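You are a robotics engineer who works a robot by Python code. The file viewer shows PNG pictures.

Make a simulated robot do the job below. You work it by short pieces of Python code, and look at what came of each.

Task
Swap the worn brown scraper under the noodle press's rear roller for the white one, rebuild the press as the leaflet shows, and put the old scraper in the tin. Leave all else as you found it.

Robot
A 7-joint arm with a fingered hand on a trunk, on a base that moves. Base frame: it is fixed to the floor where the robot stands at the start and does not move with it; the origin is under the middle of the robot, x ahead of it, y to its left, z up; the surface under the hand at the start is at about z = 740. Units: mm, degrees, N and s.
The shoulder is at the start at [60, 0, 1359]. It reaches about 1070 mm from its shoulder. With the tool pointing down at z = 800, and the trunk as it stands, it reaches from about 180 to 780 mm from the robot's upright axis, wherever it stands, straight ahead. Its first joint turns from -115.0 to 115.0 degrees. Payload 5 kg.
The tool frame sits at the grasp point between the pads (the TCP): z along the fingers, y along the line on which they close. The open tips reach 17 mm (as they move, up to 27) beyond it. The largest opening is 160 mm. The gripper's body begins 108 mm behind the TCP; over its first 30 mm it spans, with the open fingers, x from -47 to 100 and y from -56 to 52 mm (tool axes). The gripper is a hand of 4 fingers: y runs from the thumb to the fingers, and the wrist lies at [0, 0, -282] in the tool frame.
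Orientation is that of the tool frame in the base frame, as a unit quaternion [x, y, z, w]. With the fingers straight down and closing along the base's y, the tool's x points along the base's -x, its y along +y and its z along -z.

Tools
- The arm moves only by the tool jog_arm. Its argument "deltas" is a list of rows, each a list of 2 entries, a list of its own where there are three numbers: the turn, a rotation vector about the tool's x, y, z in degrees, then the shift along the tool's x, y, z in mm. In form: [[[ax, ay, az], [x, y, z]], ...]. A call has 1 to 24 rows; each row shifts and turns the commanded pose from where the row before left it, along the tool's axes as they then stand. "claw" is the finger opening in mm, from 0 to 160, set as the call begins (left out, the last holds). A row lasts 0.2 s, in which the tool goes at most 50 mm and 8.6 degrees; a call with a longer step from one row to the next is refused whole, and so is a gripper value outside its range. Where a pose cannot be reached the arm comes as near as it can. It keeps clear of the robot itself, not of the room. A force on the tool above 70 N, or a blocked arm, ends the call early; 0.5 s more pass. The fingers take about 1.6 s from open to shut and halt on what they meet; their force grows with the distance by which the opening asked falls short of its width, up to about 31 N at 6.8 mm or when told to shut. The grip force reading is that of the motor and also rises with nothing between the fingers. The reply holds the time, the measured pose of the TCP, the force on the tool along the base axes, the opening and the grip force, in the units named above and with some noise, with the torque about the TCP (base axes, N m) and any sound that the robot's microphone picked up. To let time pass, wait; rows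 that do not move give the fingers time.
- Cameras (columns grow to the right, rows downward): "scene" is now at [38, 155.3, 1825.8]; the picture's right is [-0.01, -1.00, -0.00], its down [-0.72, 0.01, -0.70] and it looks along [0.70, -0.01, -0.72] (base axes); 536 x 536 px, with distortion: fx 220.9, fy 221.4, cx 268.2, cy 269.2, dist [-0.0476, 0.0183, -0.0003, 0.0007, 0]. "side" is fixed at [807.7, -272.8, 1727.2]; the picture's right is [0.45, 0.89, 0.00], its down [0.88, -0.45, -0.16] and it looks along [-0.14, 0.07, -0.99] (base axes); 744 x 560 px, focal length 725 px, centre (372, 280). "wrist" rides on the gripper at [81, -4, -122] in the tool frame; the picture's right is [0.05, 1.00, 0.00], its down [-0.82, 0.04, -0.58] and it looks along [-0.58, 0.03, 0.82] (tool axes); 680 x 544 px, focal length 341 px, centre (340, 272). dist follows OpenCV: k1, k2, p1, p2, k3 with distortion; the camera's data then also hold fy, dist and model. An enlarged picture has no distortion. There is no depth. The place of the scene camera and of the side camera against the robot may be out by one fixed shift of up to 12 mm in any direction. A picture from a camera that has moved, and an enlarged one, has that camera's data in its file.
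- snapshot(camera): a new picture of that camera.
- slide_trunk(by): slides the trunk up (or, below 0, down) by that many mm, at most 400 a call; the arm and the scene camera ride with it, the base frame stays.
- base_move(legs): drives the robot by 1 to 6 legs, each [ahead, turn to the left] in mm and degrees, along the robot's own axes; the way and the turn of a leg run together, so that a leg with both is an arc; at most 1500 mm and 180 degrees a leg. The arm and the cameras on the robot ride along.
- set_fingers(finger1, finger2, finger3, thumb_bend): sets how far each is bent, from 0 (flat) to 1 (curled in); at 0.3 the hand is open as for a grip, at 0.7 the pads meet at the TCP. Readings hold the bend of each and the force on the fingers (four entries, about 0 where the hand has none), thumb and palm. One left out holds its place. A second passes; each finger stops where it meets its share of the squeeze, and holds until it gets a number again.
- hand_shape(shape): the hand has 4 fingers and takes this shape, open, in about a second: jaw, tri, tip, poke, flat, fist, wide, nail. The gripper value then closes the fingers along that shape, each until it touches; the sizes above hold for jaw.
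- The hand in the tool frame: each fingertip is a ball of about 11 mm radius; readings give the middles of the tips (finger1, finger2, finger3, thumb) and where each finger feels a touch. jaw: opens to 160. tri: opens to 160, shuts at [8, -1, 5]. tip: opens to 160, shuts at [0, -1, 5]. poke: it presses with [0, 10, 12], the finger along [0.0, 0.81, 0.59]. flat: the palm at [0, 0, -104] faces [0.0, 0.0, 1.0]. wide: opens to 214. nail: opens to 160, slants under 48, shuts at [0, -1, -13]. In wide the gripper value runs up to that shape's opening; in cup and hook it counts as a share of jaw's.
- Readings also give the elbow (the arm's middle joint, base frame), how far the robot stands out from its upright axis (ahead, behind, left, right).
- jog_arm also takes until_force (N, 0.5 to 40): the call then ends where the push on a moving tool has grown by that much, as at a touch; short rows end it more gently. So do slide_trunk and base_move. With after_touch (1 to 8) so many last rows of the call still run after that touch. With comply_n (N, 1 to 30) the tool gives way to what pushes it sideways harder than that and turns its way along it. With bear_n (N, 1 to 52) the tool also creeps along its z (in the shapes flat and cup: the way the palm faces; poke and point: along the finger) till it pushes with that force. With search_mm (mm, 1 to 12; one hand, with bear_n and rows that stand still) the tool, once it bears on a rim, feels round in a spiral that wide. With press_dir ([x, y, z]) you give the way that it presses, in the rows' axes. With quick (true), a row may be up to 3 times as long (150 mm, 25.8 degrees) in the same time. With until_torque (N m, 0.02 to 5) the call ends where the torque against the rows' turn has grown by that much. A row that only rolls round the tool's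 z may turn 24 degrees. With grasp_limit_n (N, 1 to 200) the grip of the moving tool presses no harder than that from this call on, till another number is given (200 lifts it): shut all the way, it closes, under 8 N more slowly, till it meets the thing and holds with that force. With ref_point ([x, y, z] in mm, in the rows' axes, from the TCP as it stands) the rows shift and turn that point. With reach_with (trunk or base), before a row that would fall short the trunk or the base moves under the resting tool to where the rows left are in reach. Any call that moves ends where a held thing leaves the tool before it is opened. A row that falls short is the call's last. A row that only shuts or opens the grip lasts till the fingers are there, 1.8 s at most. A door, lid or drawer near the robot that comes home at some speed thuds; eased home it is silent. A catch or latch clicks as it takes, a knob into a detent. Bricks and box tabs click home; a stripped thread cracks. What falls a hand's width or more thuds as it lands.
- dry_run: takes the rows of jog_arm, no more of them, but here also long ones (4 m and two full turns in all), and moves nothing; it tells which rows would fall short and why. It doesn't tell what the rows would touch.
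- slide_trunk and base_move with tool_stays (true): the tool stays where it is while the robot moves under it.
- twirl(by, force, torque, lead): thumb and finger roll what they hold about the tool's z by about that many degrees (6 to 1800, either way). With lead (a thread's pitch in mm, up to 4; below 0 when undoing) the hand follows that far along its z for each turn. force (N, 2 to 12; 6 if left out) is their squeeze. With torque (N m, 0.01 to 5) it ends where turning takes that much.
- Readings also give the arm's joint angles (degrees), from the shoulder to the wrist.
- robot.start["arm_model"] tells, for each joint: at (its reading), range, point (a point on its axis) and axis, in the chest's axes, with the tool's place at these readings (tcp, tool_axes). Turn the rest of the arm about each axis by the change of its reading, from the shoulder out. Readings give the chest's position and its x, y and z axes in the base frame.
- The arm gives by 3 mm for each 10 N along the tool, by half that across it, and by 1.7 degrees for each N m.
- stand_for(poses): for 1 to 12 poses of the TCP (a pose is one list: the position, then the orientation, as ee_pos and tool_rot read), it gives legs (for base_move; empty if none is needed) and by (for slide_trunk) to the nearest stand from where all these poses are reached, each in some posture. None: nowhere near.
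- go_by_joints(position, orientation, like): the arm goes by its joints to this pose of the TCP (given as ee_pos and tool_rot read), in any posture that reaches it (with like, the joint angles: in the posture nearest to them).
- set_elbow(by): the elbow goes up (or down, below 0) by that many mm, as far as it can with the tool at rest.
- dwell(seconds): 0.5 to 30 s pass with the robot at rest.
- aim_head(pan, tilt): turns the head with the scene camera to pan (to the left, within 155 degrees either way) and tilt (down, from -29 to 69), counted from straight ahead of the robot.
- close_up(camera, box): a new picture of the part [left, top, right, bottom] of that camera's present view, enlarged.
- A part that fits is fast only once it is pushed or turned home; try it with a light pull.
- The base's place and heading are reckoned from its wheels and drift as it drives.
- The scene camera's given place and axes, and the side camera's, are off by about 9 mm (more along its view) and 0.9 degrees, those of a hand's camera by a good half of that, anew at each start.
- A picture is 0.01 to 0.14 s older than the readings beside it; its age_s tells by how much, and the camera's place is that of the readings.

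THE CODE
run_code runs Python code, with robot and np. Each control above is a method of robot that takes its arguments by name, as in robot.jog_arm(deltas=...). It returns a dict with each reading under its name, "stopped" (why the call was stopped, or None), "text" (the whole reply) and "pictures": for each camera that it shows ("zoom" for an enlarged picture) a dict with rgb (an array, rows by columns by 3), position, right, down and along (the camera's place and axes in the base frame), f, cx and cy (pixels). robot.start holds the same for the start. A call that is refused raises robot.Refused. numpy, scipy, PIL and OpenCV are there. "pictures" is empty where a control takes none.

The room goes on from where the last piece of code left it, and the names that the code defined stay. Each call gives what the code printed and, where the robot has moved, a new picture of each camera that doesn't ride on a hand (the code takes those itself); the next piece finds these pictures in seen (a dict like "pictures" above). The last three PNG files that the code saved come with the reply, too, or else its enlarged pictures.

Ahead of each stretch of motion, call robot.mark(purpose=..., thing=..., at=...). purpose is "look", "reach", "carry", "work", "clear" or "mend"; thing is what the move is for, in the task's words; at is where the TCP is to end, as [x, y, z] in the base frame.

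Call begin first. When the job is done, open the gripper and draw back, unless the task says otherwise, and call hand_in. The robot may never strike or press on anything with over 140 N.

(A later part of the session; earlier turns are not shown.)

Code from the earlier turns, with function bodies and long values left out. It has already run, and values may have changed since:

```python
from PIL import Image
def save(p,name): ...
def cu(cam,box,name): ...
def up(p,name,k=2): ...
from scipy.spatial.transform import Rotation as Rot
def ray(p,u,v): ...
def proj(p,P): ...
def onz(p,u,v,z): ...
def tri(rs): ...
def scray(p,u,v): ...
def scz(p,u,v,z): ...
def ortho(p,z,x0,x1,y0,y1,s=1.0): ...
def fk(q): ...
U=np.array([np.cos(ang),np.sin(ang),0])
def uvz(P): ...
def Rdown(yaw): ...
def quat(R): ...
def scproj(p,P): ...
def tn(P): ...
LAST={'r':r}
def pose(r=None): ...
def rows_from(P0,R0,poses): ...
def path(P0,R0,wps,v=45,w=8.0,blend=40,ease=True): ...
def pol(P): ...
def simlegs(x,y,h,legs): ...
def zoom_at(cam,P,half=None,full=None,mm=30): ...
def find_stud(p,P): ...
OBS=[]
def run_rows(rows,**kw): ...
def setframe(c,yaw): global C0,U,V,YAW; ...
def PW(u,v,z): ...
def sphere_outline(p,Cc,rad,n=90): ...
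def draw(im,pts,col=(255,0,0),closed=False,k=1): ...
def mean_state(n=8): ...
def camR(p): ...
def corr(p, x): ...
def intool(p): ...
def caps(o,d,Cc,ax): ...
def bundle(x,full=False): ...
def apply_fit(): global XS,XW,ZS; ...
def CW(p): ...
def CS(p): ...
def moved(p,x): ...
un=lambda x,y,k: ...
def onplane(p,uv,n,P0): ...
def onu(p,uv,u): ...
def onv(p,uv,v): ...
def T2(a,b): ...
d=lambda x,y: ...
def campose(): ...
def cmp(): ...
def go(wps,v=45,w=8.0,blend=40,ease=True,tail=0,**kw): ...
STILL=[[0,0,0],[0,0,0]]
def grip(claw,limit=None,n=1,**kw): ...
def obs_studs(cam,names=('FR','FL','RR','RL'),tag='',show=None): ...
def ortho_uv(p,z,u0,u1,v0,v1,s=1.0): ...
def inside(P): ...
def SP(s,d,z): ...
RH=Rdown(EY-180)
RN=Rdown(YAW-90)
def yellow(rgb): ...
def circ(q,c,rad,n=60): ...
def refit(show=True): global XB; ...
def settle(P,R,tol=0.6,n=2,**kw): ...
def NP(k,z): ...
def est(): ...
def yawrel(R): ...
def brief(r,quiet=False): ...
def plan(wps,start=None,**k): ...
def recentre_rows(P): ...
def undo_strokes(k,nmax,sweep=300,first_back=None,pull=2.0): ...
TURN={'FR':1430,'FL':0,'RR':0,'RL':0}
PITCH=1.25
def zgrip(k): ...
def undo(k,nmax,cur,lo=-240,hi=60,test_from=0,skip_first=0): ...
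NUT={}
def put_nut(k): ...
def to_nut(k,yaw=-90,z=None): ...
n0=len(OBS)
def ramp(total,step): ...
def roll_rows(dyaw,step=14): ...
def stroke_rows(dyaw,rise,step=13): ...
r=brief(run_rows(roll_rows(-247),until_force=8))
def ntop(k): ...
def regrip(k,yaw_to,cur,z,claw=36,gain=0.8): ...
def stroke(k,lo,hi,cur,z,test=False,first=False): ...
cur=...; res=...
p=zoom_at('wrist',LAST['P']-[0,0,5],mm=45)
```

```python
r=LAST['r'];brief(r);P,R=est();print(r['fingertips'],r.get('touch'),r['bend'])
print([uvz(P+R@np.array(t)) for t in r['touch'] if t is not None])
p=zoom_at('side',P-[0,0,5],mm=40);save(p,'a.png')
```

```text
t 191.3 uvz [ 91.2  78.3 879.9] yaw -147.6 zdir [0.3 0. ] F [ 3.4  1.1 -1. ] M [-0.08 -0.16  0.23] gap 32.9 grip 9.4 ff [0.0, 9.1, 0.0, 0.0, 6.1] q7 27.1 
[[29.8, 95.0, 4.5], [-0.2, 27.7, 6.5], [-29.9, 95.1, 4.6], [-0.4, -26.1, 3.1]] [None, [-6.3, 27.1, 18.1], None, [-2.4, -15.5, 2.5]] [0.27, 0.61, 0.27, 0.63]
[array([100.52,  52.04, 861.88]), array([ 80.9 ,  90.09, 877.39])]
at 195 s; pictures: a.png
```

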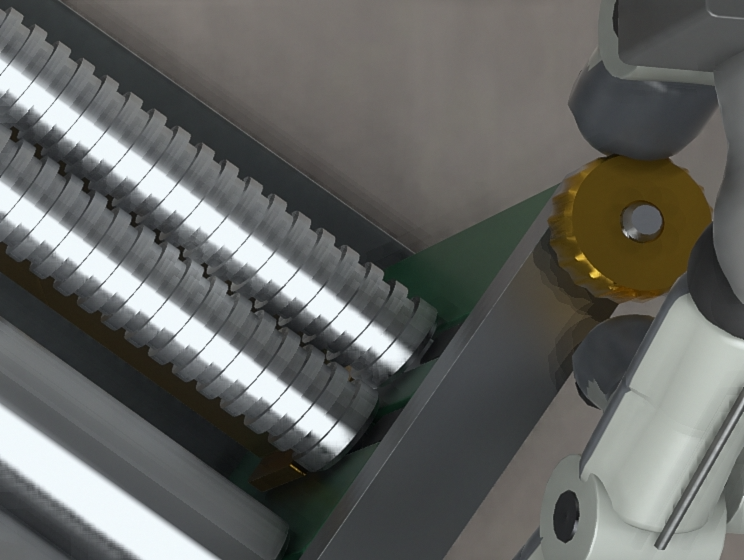

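```python
def stroke(k,lo,hi,cur,z,test=False,first=False):
    if not first:
        r=regrip(k,lo,cur,z)
        if r['stopped']: return 'stopped'
    P0,R0=est();e=(NP(k,z)-P0)*0.7
    rows=(rows_from(P0,R0,[(P0+e,R0)]) if np.linalg.norm(e)>0.6 else [])+[STILL]
    r=brief(robot.jog_arm(deltas=rows,claw=0,grasp_limit_n=10),True)
    if not 18<r['finger_gap']<29: print('gap',r['finger_gap']);return 'gap'
    TURN[k]+=hi-lo
    rise=(hi-lo)/360*PITCH*(1 if z-ntop(k)<3.5 else 0.3)
    rows=stroke_rows(hi-lo,rise,14 if not test else 16.5)+([[[0,0,0],[0,0,-2.5]],STILL,STILL] if test else [])
    r=brief(run_rows(rows,until_force=12));print('    bend',r['bend'],'turned',TURN[k])
    if r['stopped']: return 'stopped'
    if test and r['mean force'][2]>-1.5: return 'free?'
    return 'more'
res=stroke('FL',-148,40,-148,885.0)
if res=='more': res=stroke('FL',-255,40,40,885.0)
print(res)
p=zoom_at('wrist',LAST['P']-[0,0,5],mm=45);save(p,'a.png')
```

```text
t 203.3 uvz [ 91.8  79.8 887.5] yaw 40.6 zdir [-0.1  0.1] F [4.  2.3 1.8] M [-0.07 -0.08 -0.02] gap 22.6 grip 9.8 ff [0.0, 9.0, 0.1, 0.0, 9.7] q7 -144.2 
    bend [0.24, 0.65, 0.27, 0.64] turned 288
t 215.5 uvz [ 90.   78.5 885.4] yaw 40.0 zdir [-0.1  0.3] F [1.4 3.8 0.7] M [-0.   -0.03 -0.03] gap 23.6 grip 10.1 ff [0.0, 9.0, 0.0, 0.1, 7.7] q7 -143.7 
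    bend [0.26, 0.65, 0.27, 0.64] turned 583
more
at 215 s; pictures: scene, side, a.png
```

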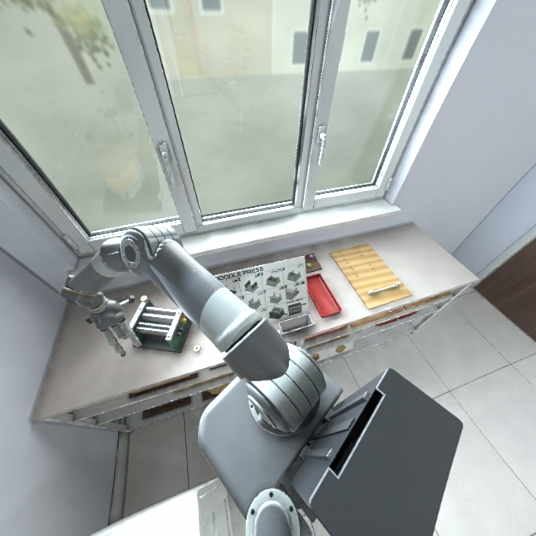

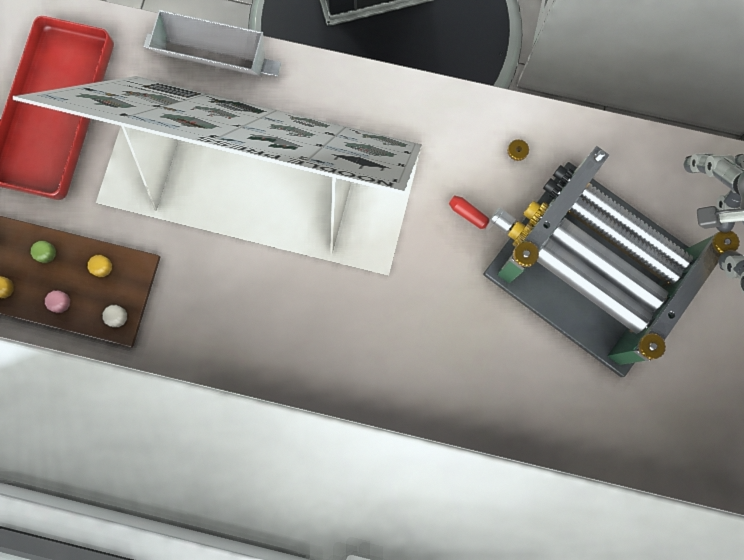

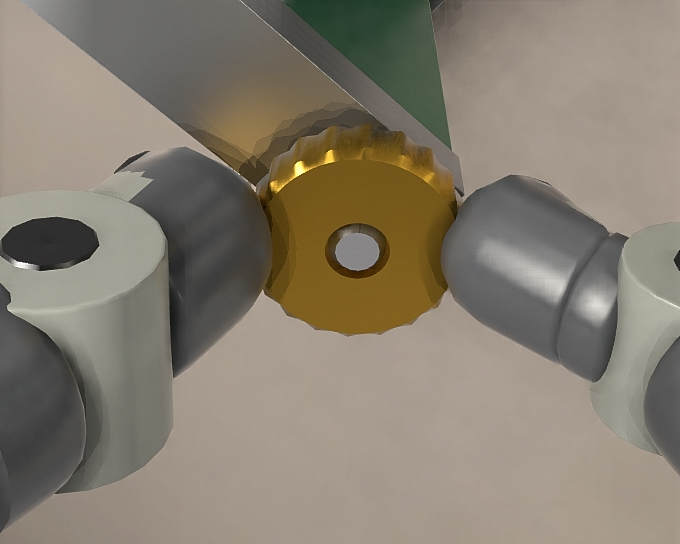

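```python
def zg(k): return max(885.0,ntop(k)+3.2)
def finish_undo(k,lo,hi,cur,test_from=1400,nmax=7):
    for i in range(nmax):
        res=stroke(k,lo,hi,cur,zg(k),test=TURN[k]+hi-lo>=test_from);cur=hi
        if res!='more': break
    return res
res=finish_undo('FL',-255,40,40,nmax=4);print(res)
p=zoom_at('wrist',LAST['P']-[0,0,5],mm=45);save(p,'a.png')
```

```text
t 227.2 uvz [ 90.1  79.1 885.5] yaw 40.0 zdir [0.3 0.1] F [0.3 3.  0.6] M [-0.03 -0.05 -0.03] gap 24.6 grip 9.8 ff [0.1, 9.8, 0.0, 0.0, 7.5] q7 -143.2 
    bend [0.28, 0.65, 0.27, 0.63] turned 878
t 238.6 uvz [ 90.7  78.8 886.9] yaw 39.8 zdir [ 0.  -0.3] F [2.4 1.9 0.5] M [-0.   -0.03 -0.03] gap 24.8 grip 10.4 ff [0.0, 8.4, 0.1, 0.0, 8.8] q7 -142.9 
    bend [0.27, 0.65, 0.15, 0.64] turned 1173
t 251.3 uvz [ 88.9  76.6 888.5] yaw 39.7 zdir [-0.   0.2] F [ 1.4  1.2 -1.5] M [ 0.03 -0.01 -0.01] gap 23.5 grip 10.3 ff [0.0, 8.6, 0.1, 0.0, 8.0] q7 -143.2 
    bend [0.27, 0.64, 0.27, 0.64] turned 1468
free?
at 251 s; pictures: scene, side, a.png
```

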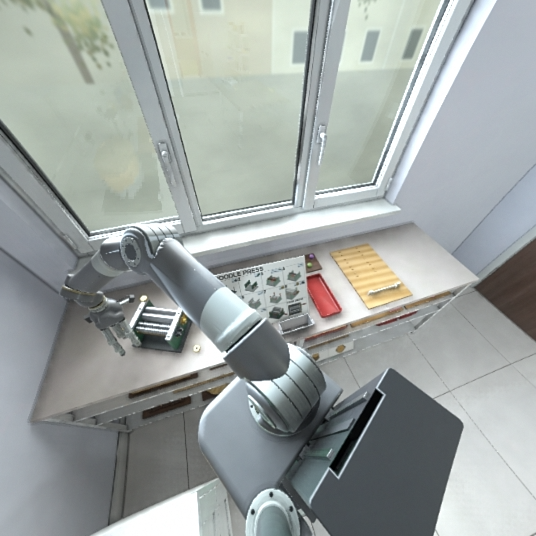

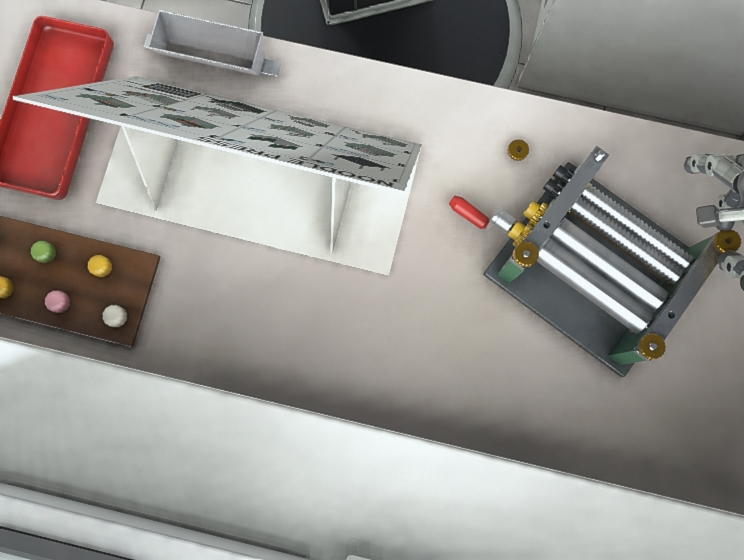

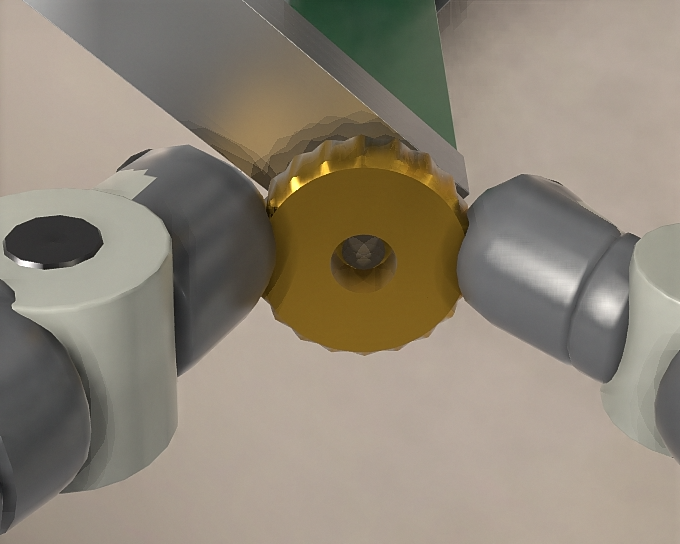

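```python
NPL={'FR':(136,88,12),'FL':(100,88,20),'RL':(64,88,24),'RR':(28,88,24)}
def lift_nut(k):
    P0,R0=est()
    r=go([(NP(k,903),R0)],v=4,ease=False,until_force=3.5)
    return (not r['stopped']) and r['finger_gap']>18
def put_nut(k):
    s,d,y=NPL[k];Rr=Rdown(YAW+y);P0,R0=est()
    robot.mark(purpose='carry',thing='nut '+k,at=SP(s,d,759).tolist())
    mid=SP(s+10,d-3,920)
    wps=[(np.r_[P0[:2]+0.05*(mid-P0)[:2],920],R0),(mid,Rr),(SP(s,d,830),Rr),(SP(s,d,768),Rr)]
    r=go(wps,blend=25)
    if r['stopped']: return r
    r=go([(SP(s,d,753),Rr)],v=2.5,ease=False,until_force=1.5);print(r.get('touch'))
    r=grip(38,n=1)
    NUT[k]=dict(P=LAST['P'].copy(),R=LAST['R'].copy(),pic=zoom_at('wrist',LAST['P']-[0,0,5],mm=45));return r
if lift_nut('FL'):
    put_nut('FL');save(NUT['FL']['pic'],'a.png')
    P0,R0=est()
    d_=robot.dry_run(deltas=rows_from(P0,R0,[(np.r_[P0[:2],925],R0),(NP('RL',925),Rdown(YAW-90)),(NP('RL',882),Rdown(YAW-90)),(NP('RL',885),Rdown(YAW+30))]));print(d_['text'])
```

```text
t 252.6 uvz [ 90.6  78.9 903.6] yaw 39.6 zdir [-0.   0.1] F [-0.5  0.2 -0.3] M [-0.01 -0.03  0.04] gap 23.4 grip 9.6 ff [0.0, 8.4, 0.1, 0.0, 8.5] q7 -143.4 
t 256.1 uvz [-209.9   58.7  768.3] yaw 20.1 zdir [-0.4 -0.1] F [-0.6 -0.5 -0.5] M [-0.03  0.01  0.01] gap 24.2 grip 10.0 ff [0.1, 8.6, 0.1, 0.0, 8.7] q7 -86.8 
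t 257.8 uvz [-211.1   59.3  758.1] yaw 20.1 zdir [ 0.2 -0.2] F [-1.1 -0.6  0.9] M [-0.03 -0.02  0.02] gap 24.9 grip 10.0 ff [0.1, 9.2, 0.0, 0.1, 10.3] q7 -84.6 STOP stopped in row 6: the force on the tool changed by as much as was aske
[None, [1.3, 13.6, 5.8], None, [-1.2, -16.5, 5.9]]
t 259.2 uvz [-210.9   60.2  759.2] yaw 20.1 zdir [ 0.1 -0.1] F [-0.3 -0.   0.8] M [0.   0.01 0.02] gap 39.3 grip 0.0 ff [0.0, 0.3, 0.0, 0.1, 0.1] q7 -84.6 
every row is in reach
fingertips at the last pose, as now bent (base frame): [[786.0, 81.0, 899.0], [879.0, 51.0, 879.0], [821.0, 130.0, 899.0], [929.0, 15.0, 881.0]]
at 259 s; pictures: scene, side, a.png
```

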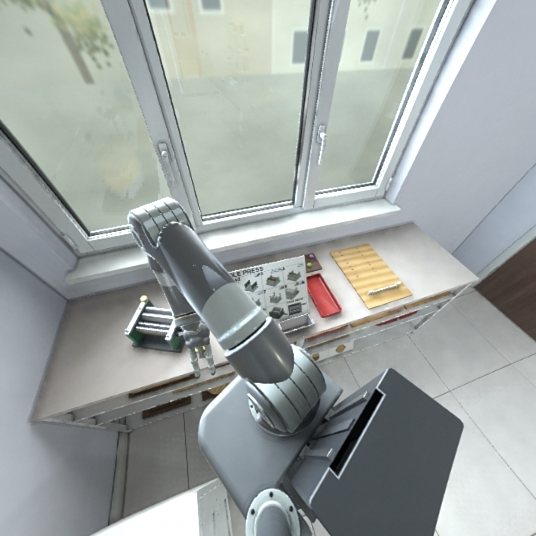

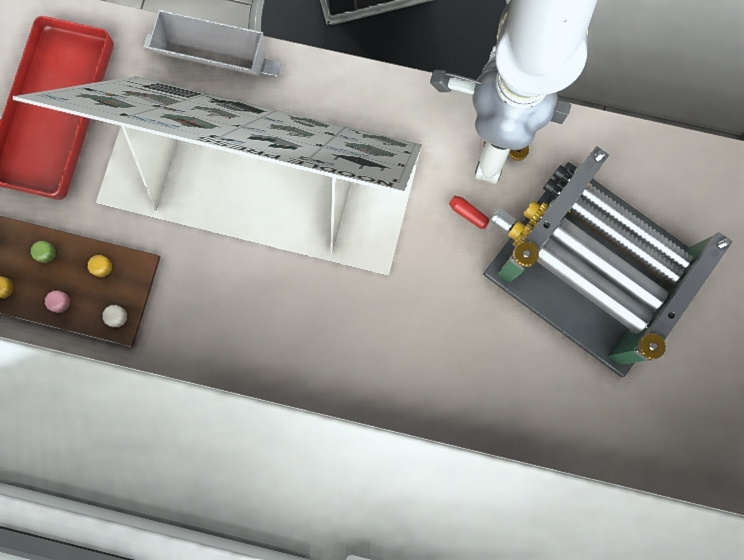

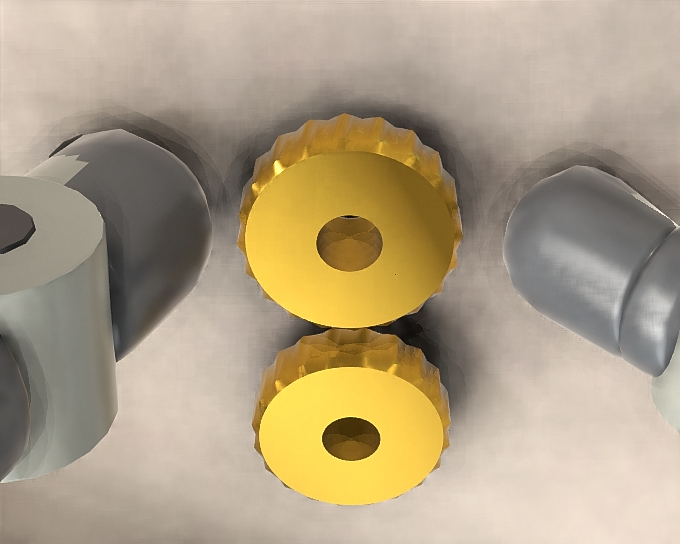

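```python
r=to_nut('RL',yaw=-125,z=882.0)
print(LAST['r']['joint angles'])
robot.mark(purpose='work',thing='rear left nut',at=NP('RL',888).tolist())
res=stroke('RL',-125,-48,-125,882.0,first=True)
if res=='more': res=stroke('RL',-255,30,-48,885.0)
print(res,LAST['r']['joint angles'])
p=zoom_at('wrist',LAST['P']-[0,0,5],mm=45);save(p,'a.png')
```

```text
t 264.1 uvz [ 89.9 -78.6 898.5] yaw -125.1 zdir [0.2 0. ] F [0.7 0.4 0. ] M [-0.01  0.    0.01] gap 43.2 grip 0.1 ff [0.1, 0.1, 0.0, 0.0, 0.0] q7 -12.4 
t 265.1 uvz [ 89.4 -78.  880.8] yaw -125.1 zdir [-0.4 -0. ] F [-0.5  0.6 -0.9] M [0.02 0.02 0.02] gap 43.2 grip 0.2 ff [0.0, 0.0, 0.0, 0.0, 0.1] q7 -12.3 
[-6.3, 75.1, 3.4, 46.2, -23.1, 69.3, -12.3]
t 268.8 uvz [ 91.7 -79.5 882.1] yaw -47.8 zdir [-0.1 -0.1] F [ 5.6 -0.8 -0.5] M [ 0.04 -0.02 -0.06] gap 23.8 grip 10.2 ff [0.0, 10.6, 0.1, 0.0, 7.0] q7 -85.2 
    bend [0.27, 0.64, 0.27, 0.64] turned 77
t 280.4 uvz [ 90.  -76.5 887.7] yaw 29.9 zdir [ 0.2 -0. ] F [0.7 2.  4.3] M [-0.03 -0.03 -0.05] gap 21.4 grip 9.7 ff [0.1, 9.7, 0.0, 0.0, 9.7] q7 -159.1 
    bend [0.27, 0.65, 0.26, 0.64] turned 362
more [1.7, 75.8, 23.4, 47.7, -45.8, 70.9, -159.1]
at 280 s; pictures: scene, side, a.png
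```

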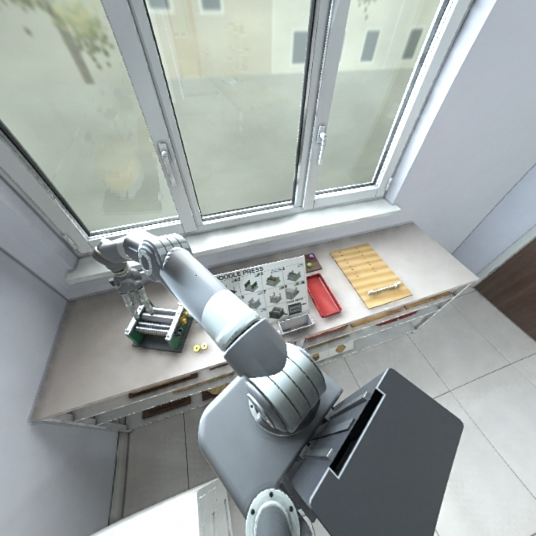

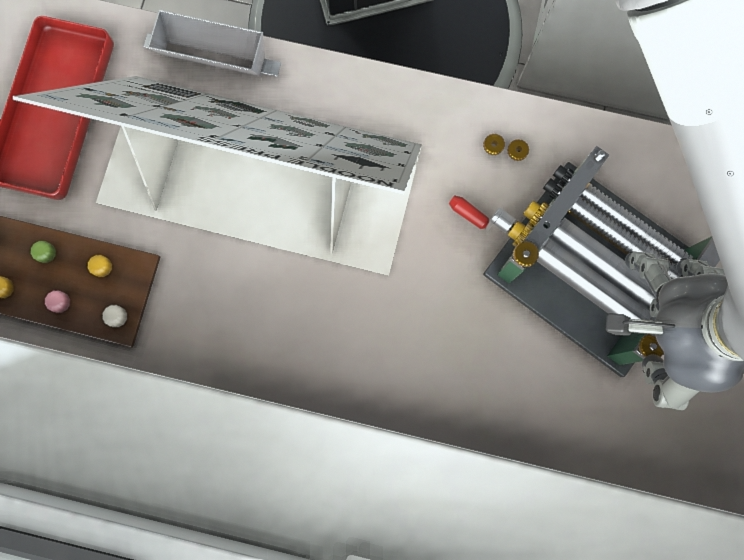

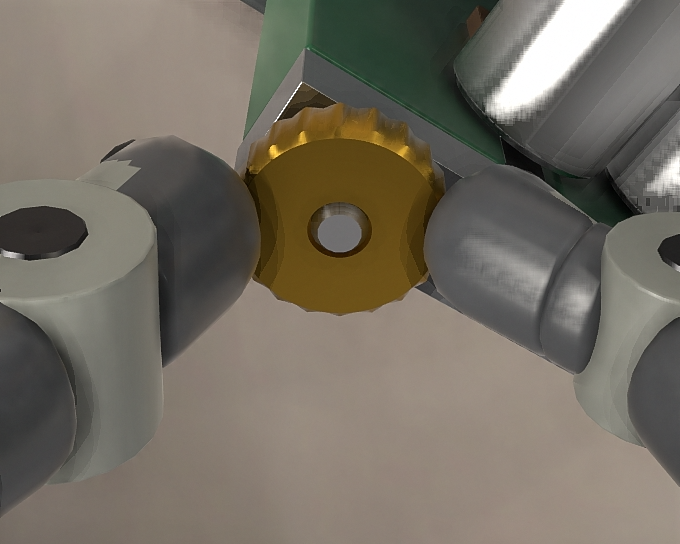

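```python
res=finish_undo('RL',-255,30,30,nmax=5);print(res)
if res=='free?' and lift_nut('RL'):
    put_nut('RL');save(NUT['RL']['pic'],'a.png')
else:
    p=zoom_at('wrist',LAST['P']-[0,0,5],mm=45);save(p,'a.png')
```

```text
t 292.3 uvz [ 90.5 -76.7 885.9] yaw 30.2 zdir [-0.2  0. ] F [3.1 0.1 0.6] M [-0.02 -0.05 -0.02] gap 22.8 grip 10.1 ff [0.1, 8.7, 0.1, 0.1, 10.1] q7 -160.4 
    bend [0.26, 0.65, 0.27, 0.64] turned 647
t 304.1 uvz [ 91.7 -76.7 885.1] yaw 29.7 zdir [0.1 0.3] F [0.7 4.4 0. ] M [ 0.03 -0.01 -0.03] gap 23.2 grip 10.0 ff [0.1, 10.0, 0.0, 0.0, 7.5] q7 -160.4 
    bend [0.19, 0.65, 0.27, 0.64] turned 932
t 316.5 uvz [ 90.3 -77.  885.3] yaw 30.1 zdir [-0.3 -0. ] F [ 3.9  2.4 -0.1] M [ 0.02  0.   -0.02] gap 25.0 grip 9.9 ff [0.0, 8.4, 0.0, 0.0, 9.2] q7 -160.8 
    bend [0.27, 0.65, 0.27, 0.63] turned 1217
t 328.0 uvz [ 89.7 -76.  887. ] yaw 29.9 zdir [-0.1 -0. ] F [ 5.4  3.3 -1.4] M [ 0.01 -0.04  0.01] gap 24.9 grip 9.9 ff [0.0, 8.6, 0.1, 0.0, 8.8] q7 -160.3 
    bend [0.27, 0.65, 0.27, 0.63] turned 1502
free?
t 329.4 uvz [ 89.1 -82.3 904.4] yaw 29.6 zdir [-0.1 -0.2] F [ 0.   0.  -0.9] M [-0.01  0.03 -0.02] gap 25.0 grip 10.4 ff [0.0, 8.6, 0.0, 0.1, 8.6] q7 -161.0 
t 332.5 uvz [-243.5   45.4  768.5] yaw 24.1 zdir [0.1 0.2] F [ 0.1  0.7 -0.6] M [ 0.   -0.02 -0.02] gap 24.4 grip 10.4 ff [0.1, 7.8, 0.0, 0.0, 7.9] q7 -113.7 
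t 334.1 uvz [-242.9   46.3  759.5] yaw 24.1 zdir [ 0.1 -0.2] F [ 0.3 -0.9  0.3] M [-0.02 -0.   -0.01] gap 24.7 grip 9.9 ff [0.1, 8.9, 0.1, 0.1, 8.6] q7 -112.6 STOP stopped in row 6: the force on the tool changed by as much as was aske
[None, [-0.5, 13.4, 5.5], None, [-0.2, -14.6, 4.4]]
t 335.6 uvz [-243.2   45.3  759.7] yaw 24.2 zdir [ 0.1 -0.2] F [-0.  -0.3  0.4] M [ 0.07  0.02 -0.01] gap 39.2 grip 0.0 ff [0.0, 2.1, 0.1, 0.1, 0.0] q7 -112.6
at 336 s; pictures: scene, side, a.png
```

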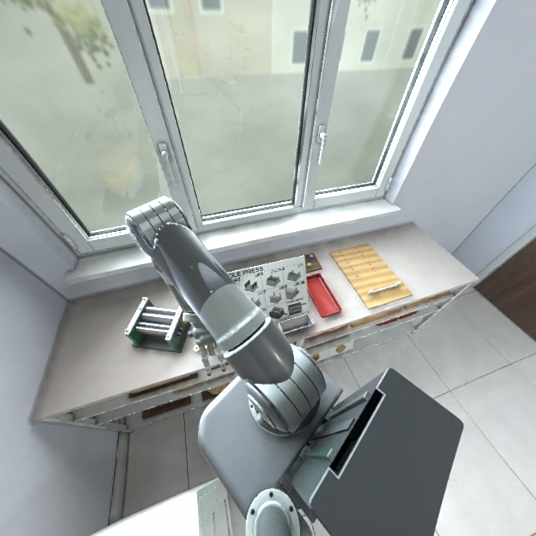

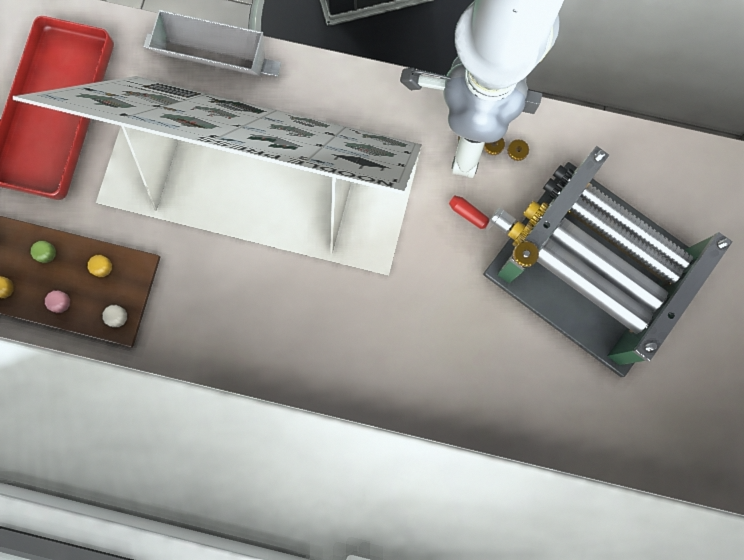

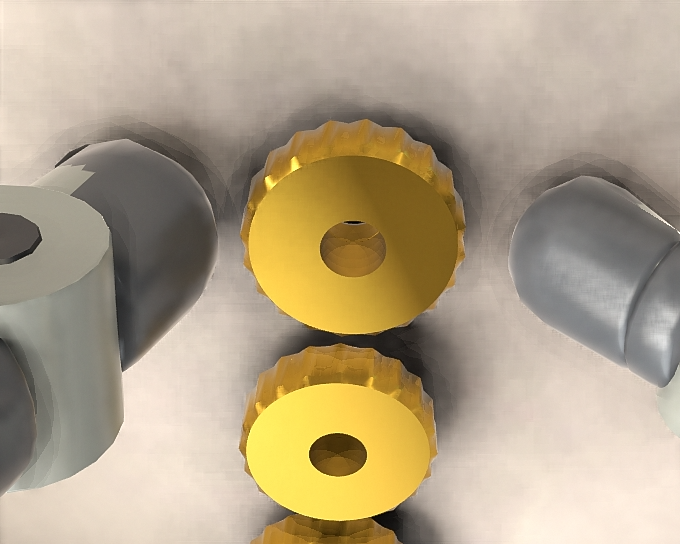

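```python
r=to_nut('RR',yaw=-110,z=882.3)
robot.mark(purpose='work',thing='rear right nut',at=NP('RR',888).tolist())
res=stroke('RR',-110,-48,-110,882.3,first=True)
if res=='more': res=stroke('RR',-255,35,-48,885.0)
print(res,LAST['r']['joint angles'],LAST['r']['elbow'])
p=zoom_at('wrist',LAST['P']-[0,0,5],mm=45);save(p,'a.png')
```

```text
t 340.5 uvz [-90.1 -78.  896.9] yaw -110.4 zdir [-0.1 -0.1] F [ 0.1  0.9 -0.3] M [-0.01 -0.   -0.01] gap 41.7 grip 0.0 ff [0.0, 0.0, 0.0, 0.0, 0.0] q7 -38.0 
t 341.6 uvz [-90.8 -78.4 881.9] yaw -109.7 zdir [-0.2  0.4] F [-0.2  0.1 -0.5] M [ 0.03 -0.01 -0.02] gap 41.7 grip 0.2 ff [0.0, 0.0, 0.0, 0.0, 0.0] q7 -38.6 
t 345.3 uvz [-88.7 -78.6 883.2] yaw -47.7 zdir [-0.1  0.2] F [ 3.2 -0.2 -0.8] M [ 0.01 -0.02 -0.01] gap 23.7 grip 10.4 ff [0.0, 9.7, 0.0, 0.0, 7.6] q7 -85.6 
    bend [0.22, 0.64, 0.28, 0.64] turned 62
t 356.6 uvz [-89.3 -76.7 887.8] yaw 35.0 zdir [0.3 0.2] F [2.6 1.  4.2] M [ 0.02 -0.04 -0.03] gap 23.3 grip 10.2 ff [0.0, 8.9, 0.1, 0.0, 9.1] q7 -153.3 
    bend [0.25, 0.64, 0.25, 0.64] turned 352
more [18.0, 56.3, 23.2, 92.0, -42.8, 44.3, -153.3] [467.0, -56.2, 1455.8]
at 357 s; pictures: scene, side, a.png
```

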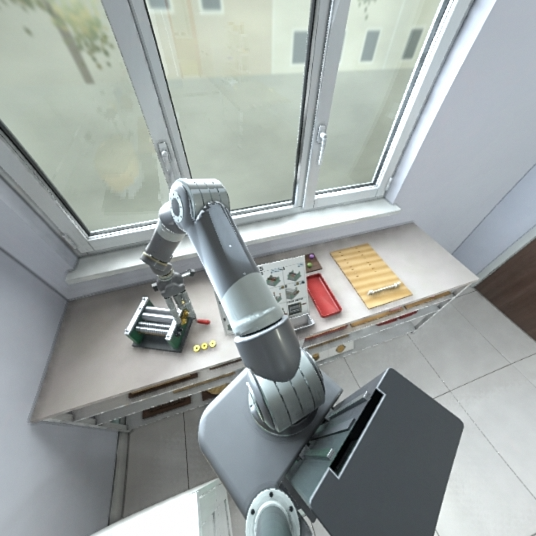

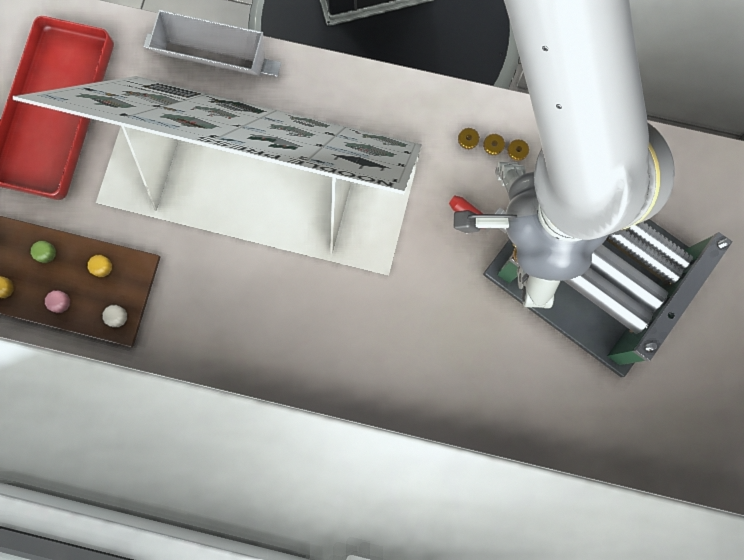

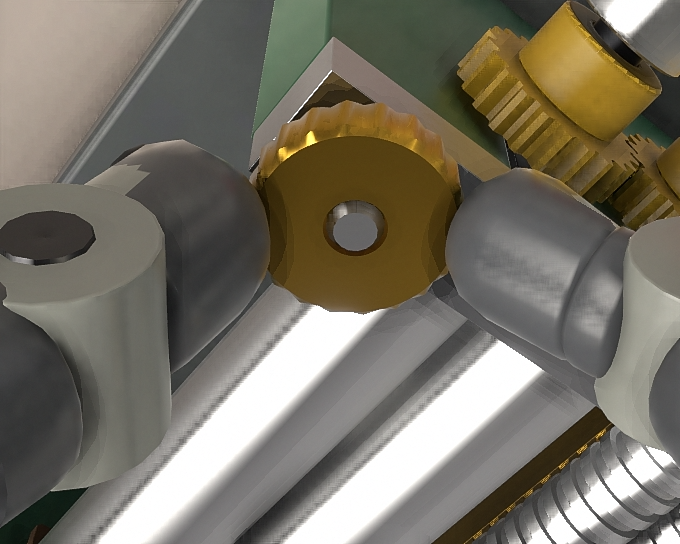

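```python
res=finish_undo('RR',-255,35,35,nmax=5);print(res)
if res=='free?' and lift_nut('RR'):
    put_nut('RR');save(NUT['RR']['pic'],'a.png')
else:
    p=zoom_at('wrist',LAST['P']-[0,0,5],mm=45);save(p,'a.png')
```

```text
t 368.4 uvz [-89.4 -77.1 885.3] yaw 35.3 zdir [-0.2 -0.1] F [2.9 0.1 2.3] M [-0.02 -0.05 -0.01] gap 23.2 grip 10.3 ff [0.0, 9.2, 0.0, 0.0, 10.5] q7 -152.8 
    bend [0.21, 0.65, 0.26, 0.64] turned 642
t 380.5 uvz [-88.7 -77.  885.7] yaw 34.8 zdir [0.  0.2] F [3.4 3.5 0.6] M [ 0.05 -0.   -0.01] gap 23.3 grip 9.7 ff [0.0, 8.1, 0.0, 0.0, 8.2] q7 -152.6 
    bend [0.27, 0.64, 0.27, 0.64] turned 932
t 392.7 uvz [-90.  -77.8 886.9] yaw 34.7 zdir [-0.4  0.2] F [-0.4  1.  -0.5] M [ 0.02  0.01 -0.01] gap 26.7 grip 9.6 ff [0.1, 8.8, 0.1, 0.0, 7.8] q7 -152.1 
    bend [0.27, 0.64, 0.24, 0.63] turned 1222
t 404.2 uvz [-91.  -77.9 887.6] yaw 35.2 zdir [ 0.2 -0.1] F [ 2.4  1.3 -0.9] M [-0.03  0.01 -0.02] gap 23.3 grip 9.8 ff [0.0, 8.6, 0.0, 0.0, 9.1] q7 -152.4 
    bend [0.16, 0.65, 0.27, 0.64] turned 1512
free?
t 405.4 uvz [-88.1 -79.1 901.7] yaw 35.1 zdir [ 0.  -0.2] F [-0.4 -0.2 -0.4] M [-0.01  0.03  0.03] gap 23.3 grip 10.4 ff [0.0, 8.9, 0.0, 0.1, 8.8] q7 -153.2 
t 407.9 uvz [-276.5   30.4  769.4] yaw 23.9 zdir [0.2 0.1] F [-0.8  0.2 -0.1] M [ 0.04 -0.01 -0.02] gap 23.3 grip 10.2 ff [0.0, 8.7, 0.1, 0.0, 8.6] q7 -112.1 
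t 409.5 uvz [-276.5   31.1  759.7] yaw 23.9 zdir [0.2 0.1] F [0.7 0.6 1.2] M [-0.01 -0.03 -0.02] gap 23.4 grip 9.9 ff [0.0, 8.8, 0.0, 0.0, 10.0] q7 -111.3 STOP stopped in row 6: the force on the tool changed by as much as was aske
[None, [-0.2, 14.1, 6.5], None, [-0.1, -15.3, 5.3]]
t 411.0 uvz [-276.5   31.1  759.8] yaw 23.9 zdir [0.1 0.1] F [-0.1  0.   0.4] M [ 0.01 -0.   -0.01] gap 37.2 grip 0.1 ff [0.0, 0.2, 0.0, 0.1, 0.2] q7 -111.4
at 411 s; pictures: scene, side, a.png
```

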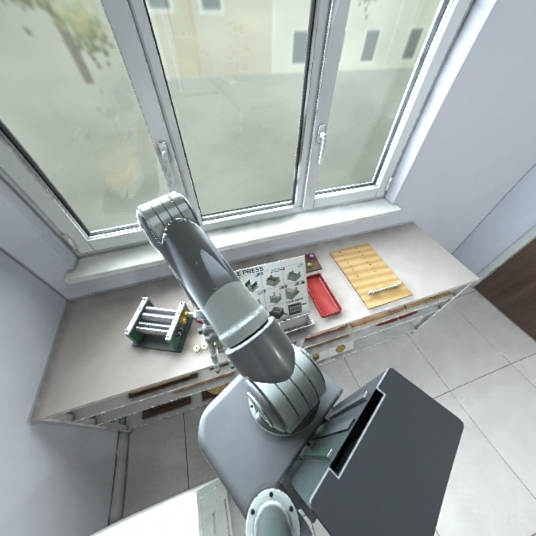

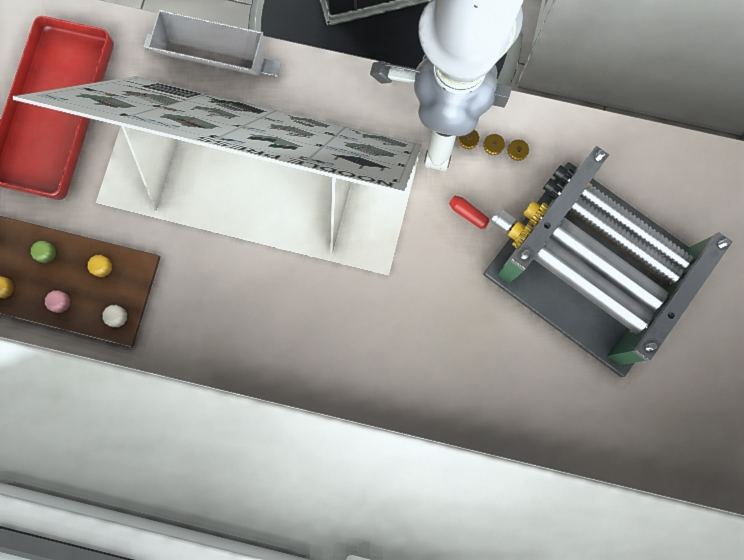

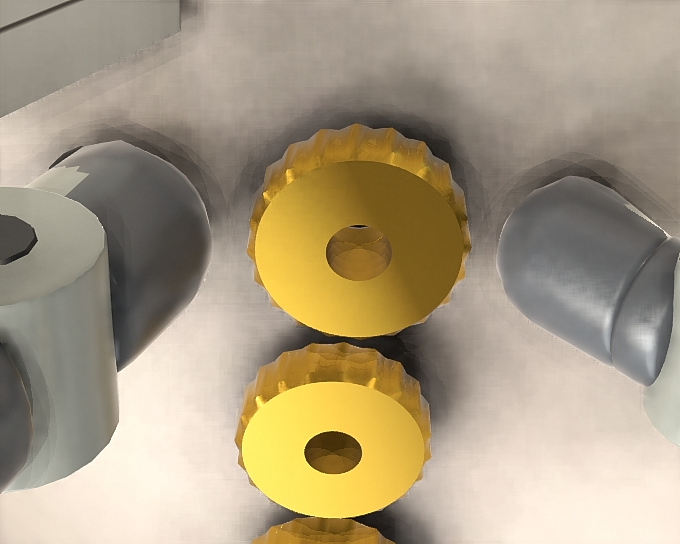

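```python
P0,R0=est()
robot.mark(purpose='reach',thing='right bar',at=PW(-90,4,866).tolist())
r=go([(np.r_[P0[:2],850],R0),(P0*[1,1,0]+[0,0,925]+25*U,Rdown(YAW+0)),(PW(-90,4,925),RN)],blend=20)
r=brief(robot.hand_shape(shape='jaw'))
r=go([(PW(-90,4,893),RN)],v=12,claw=36,tail=3)
w=robot.snapshot(camera='wrist')['pictures']['wrist'];q=CW(w);im=w['rgb'].copy()
ZB=863.3
def box_uv(q,im,u0,u1,v0,v1,z,col=(255,0,0),k=1): draw(im,[proj(q,PW(a,b,z)) for a,b in((u0,v0),(u1,v0),(u1,v1),(u0,v1))],col,True,k)
p=zoom_at('wrist',PW(-90,4,863),mm=85);q=CW(p);im=p['rgb'].copy();box_uv(q,im,-99,-81,-90,90,ZB);Image.fromarray(im).save('a.png')
```

```text
t 415.3 uvz [-89.    3.7 924. ] yaw -90.3 zdir [-0.3 -0.2] F [-0.6  0.3 -0.2] M [ 0.   -0.02  0.02] gap 37.4 grip 0.0 ff [0.1, 0.0, 0.0, 0.1, 0.1] q7 -42.8 
t 416.2 uvz [-89.    4.  924.1] yaw -90.2 zdir [-0.3 -0.3] F [-0.1  0.3 -0.4] M [-0.03 -0.02 -0.03] gap 159.8 grip 0.1 ff [0.0, 0.1, 0.1, 0.0, 0.0] q7 -42.9 
t 418.1 uvz [-90.5   4.4 894. ] yaw -89.7 zdir [ 0.1 -0.1] F [ 0.1 -0.2  0.3] M [-0.    0.01 -0.01] gap 53.9 grip 0.1 ff [0.1, 0.1, 0.0, 0.0, 0.1] q7 -42.6
at 418 s; pictures: scene, side, a.png
```

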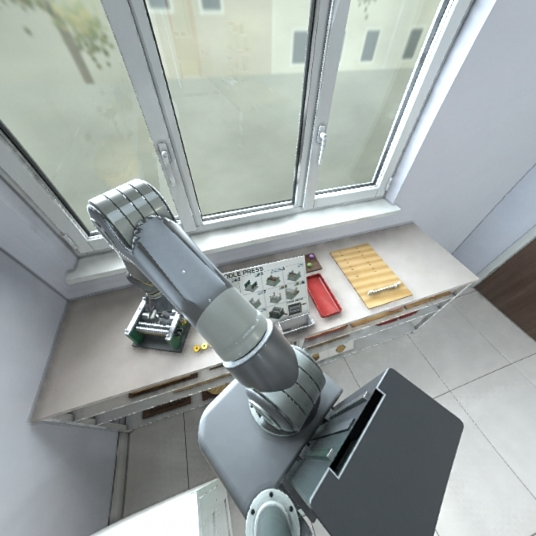

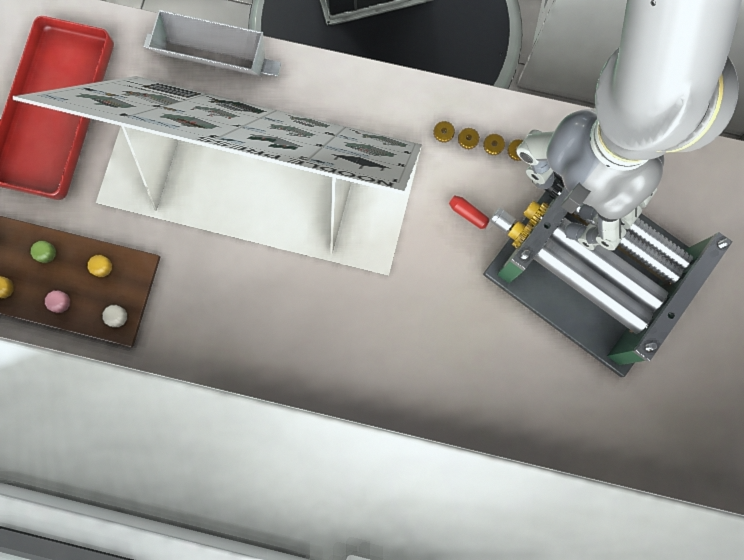

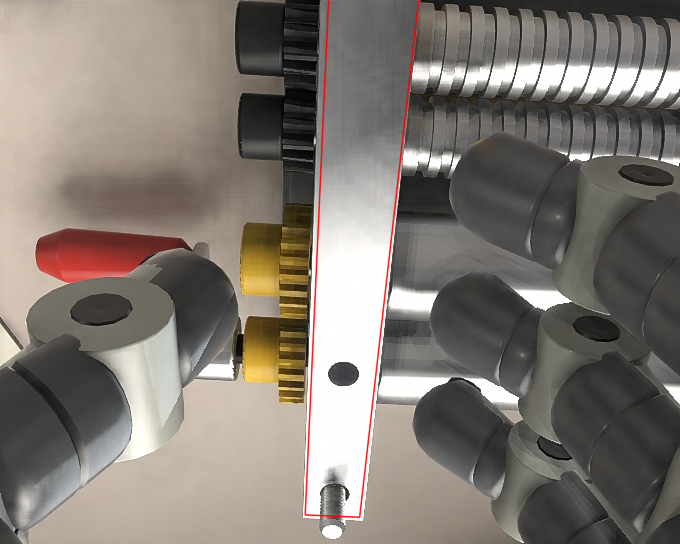

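```python
def close_on(P,R,limit,n=1,gain=0.7):
    P0,R0=est();e=(np.array(P)-P0)*gain
    R1=R0@Rot.from_rotvec(gain*Rot.from_matrix(R0.T@R).as_rotvec()).as_matrix()
    r=brief(robot.jog_arm(deltas=rows_from(P0,R0,[(P0+e,R1)])+[STILL]*n,claw=0,grasp_limit_n=limit))
    P,R=est();print('   touch',[None if t is None else np.round(uvz(P+R@np.array(t)),1).tolist() for t in r.get('touch',[])]);return r
r=go([(PW(-90,4,866.3),RN)],v=10,until_force=5)
r=close_on(PW(-90,4,866.3),RN,18,n=3)
BAR={'R':dict(P=LAST['P'].copy(),R=LAST['R'].copy(),pic=robot.snapshot(camera='wrist')['pictures']['wrist'])}
BAR['R']['z1']=zoom_at('wrist',PW(-90,-55,865),mm=45)
save(BAR['R']['pic'],'a.png')
```

```text
t 419.9 uvz [-90.1   3.8 866.1] yaw -90.3 zdir [-0.1 -0.1] F [ 0.  -0.4 -0.5] M [0.02 0.02 0.02] gap 36.3 grip 0.1 ff [0.0, 0.0, 0.0, 0.0, 0.1] q7 -41.4 
t 421.2 uvz [-89.3   4.2 865.8] yaw -90.2 zdir [-0.  -0.1] F [0.8 0.1 0.2] M [ 0.03 -0.03 -0.01] gap 16.1 grip 18.3 ff [3.2, 3.2, 2.9, 0.1, 8.6] q7 -41.5 
   touch [[-79.8, 34.2, 859.6], [-79.1, 3.6, 858.8], [-79.6, -25.9, 860.1], [-99.7, 3.7, 862.3]]
at 421 s; pictures: scene, side, a.png
```

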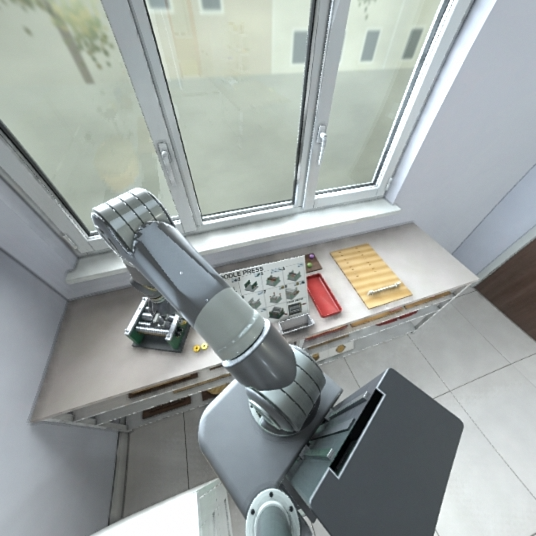

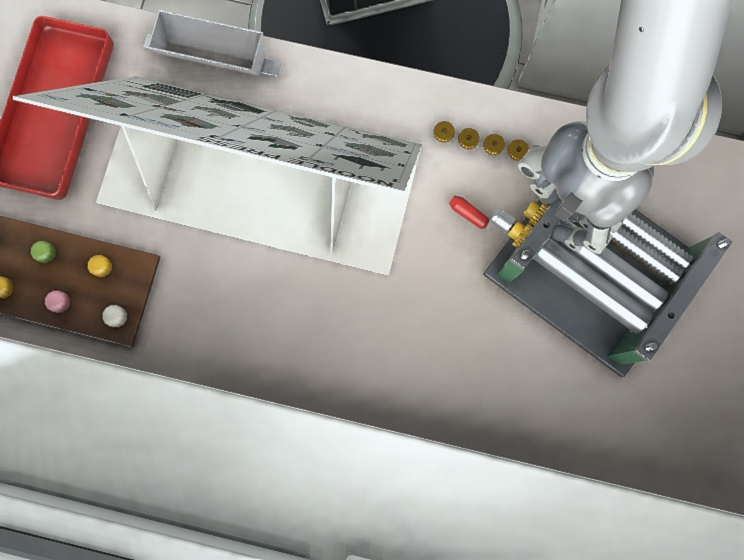

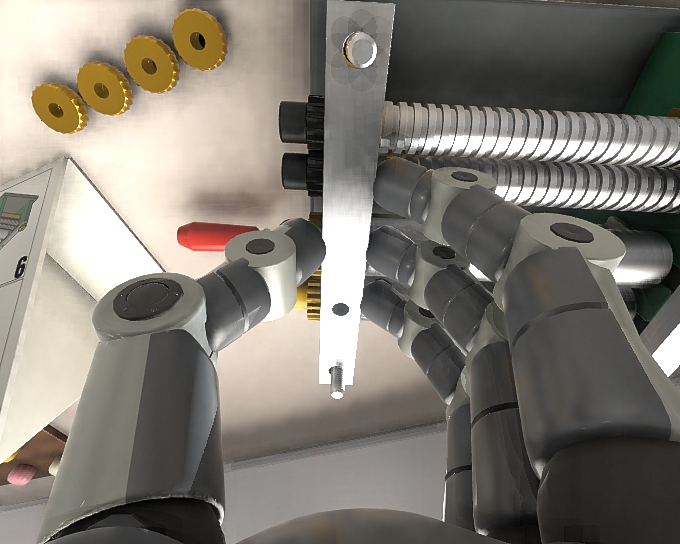

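```python
robot.mark(purpose='carry',thing='right bar',at=PW(-90,4,900).tolist())
P0,R0=est()
r=go([(P0+[0,0,34],R0)],v=4,until_force=12,tail=2)
w=robot.snapshot(camera='wrist')['pictures']['wrist'];save(w,'a.png')
p=zoom_at('scene',PW(-90,4,875),half=28);up(p,'b.png',1)
```

```text
t 423.7 uvz [-89.8   3.7 899.8] yaw -89.9 zdir [0.1 0.1] F [ 0.1  0.  -1.5] M [0.02 0.02 0.03] gap 15.3 grip 17.7 ff [5.4, 5.7, 5.5, 0.0, 16.7] q7 -42.8
at 424 s; pictures: scene, side, a.png, b.png
```

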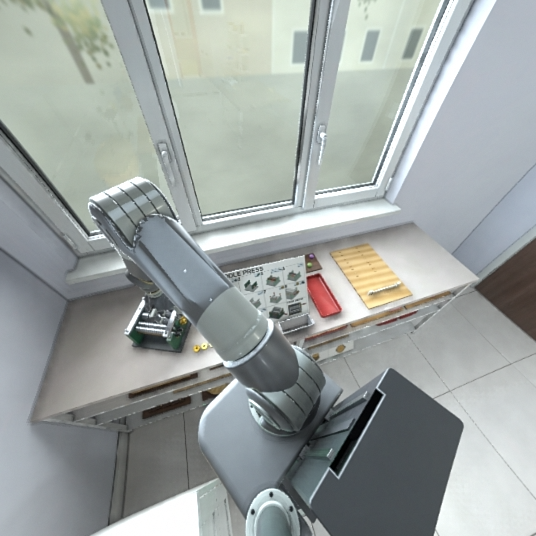

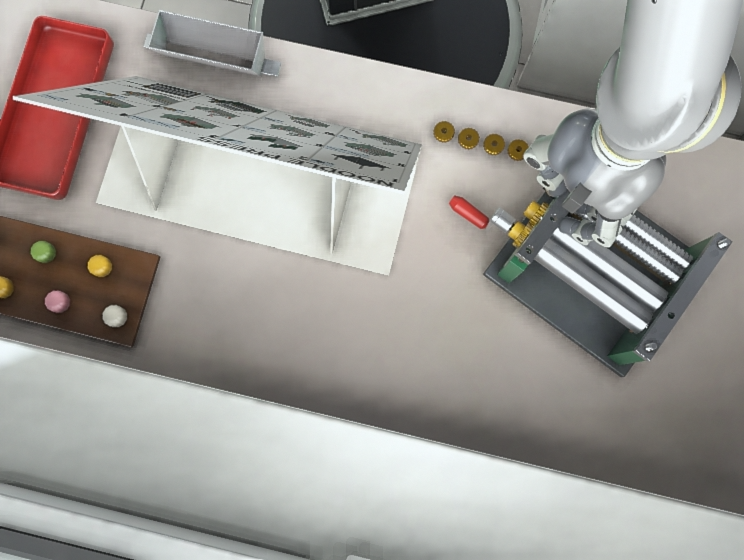

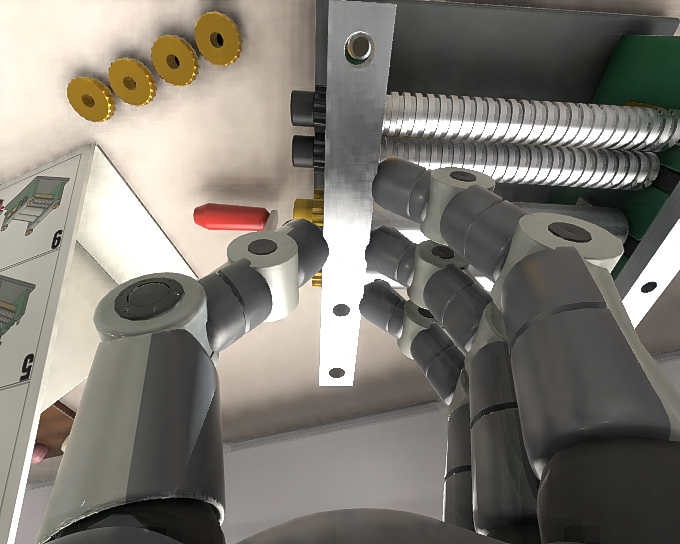

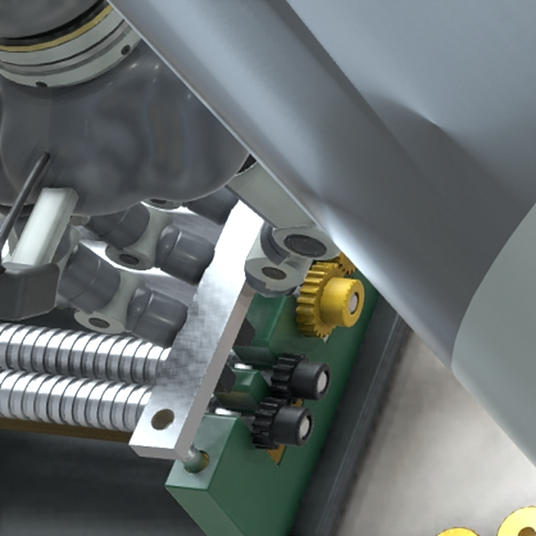

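```python
BAR['R']['above']=w;BAR['R']['Pabove']=LAST['P'].copy()
P0,R0=est()
robot.mark(purpose='carry',thing='right bar',at=SP(-108,54,772).tolist())
r=go([(np.r_[P0[:2],930],R0),(PW(-215,50,925),Rdown(YAW-128)),(SP(-95,58,870),RH),(SP(-108,54,820),RH),(SP(-108,54,784),RH)],blend=25)
r=go([(SP(-108,54,762),RH)],v=3,ease=False,until_force=2.5)
r=grip(26,n=2)
BAR['R']['P2'],BAR['R']['R2']=LAST['P'].copy(),LAST['R'].copy()
w=robot.snapshot(camera='wrist')['pictures']['wrist'];save(w,'a.png');BAR['R']['down']=w
```

```text
t 426.8 uvz [-413.4    7.5  781.9] yaw -155.5 zdir [-0.1  0.4] F [ 0.2 -0.4 -0.9] M [0.   0.01 0.  ] gap 15.9 grip 18.2 ff [5.7, 6.4, 4.9, 0.1, 17.0] q7 -15.5 
t 428.5 uvz [-415.5    5.8  771. ] yaw -156.0 zdir [ 0.  -0.2] F [-0.6 -0.2  2.2] M [-0.03 -0.01  0.02] gap 16.0 grip 17.8 ff [5.5, 6.5, 5.2, 0.1, 17.5] q7 -14.6 STOP stopped in row 6: the force on the tool changed by as much as was aske
t 429.6 uvz [-415.4    5.6  770.7] yaw -156.0 zdir [ 0.1 -0.2] F [-0.1  0.   0.3] M [ 0.01  0.03 -0.02] gap 24.5 grip 0.1 ff [0.0, 0.1, 0.1, 0.0, 0.0] q7 -14.6
at 430 s; pictures: scene, side, a.png
```

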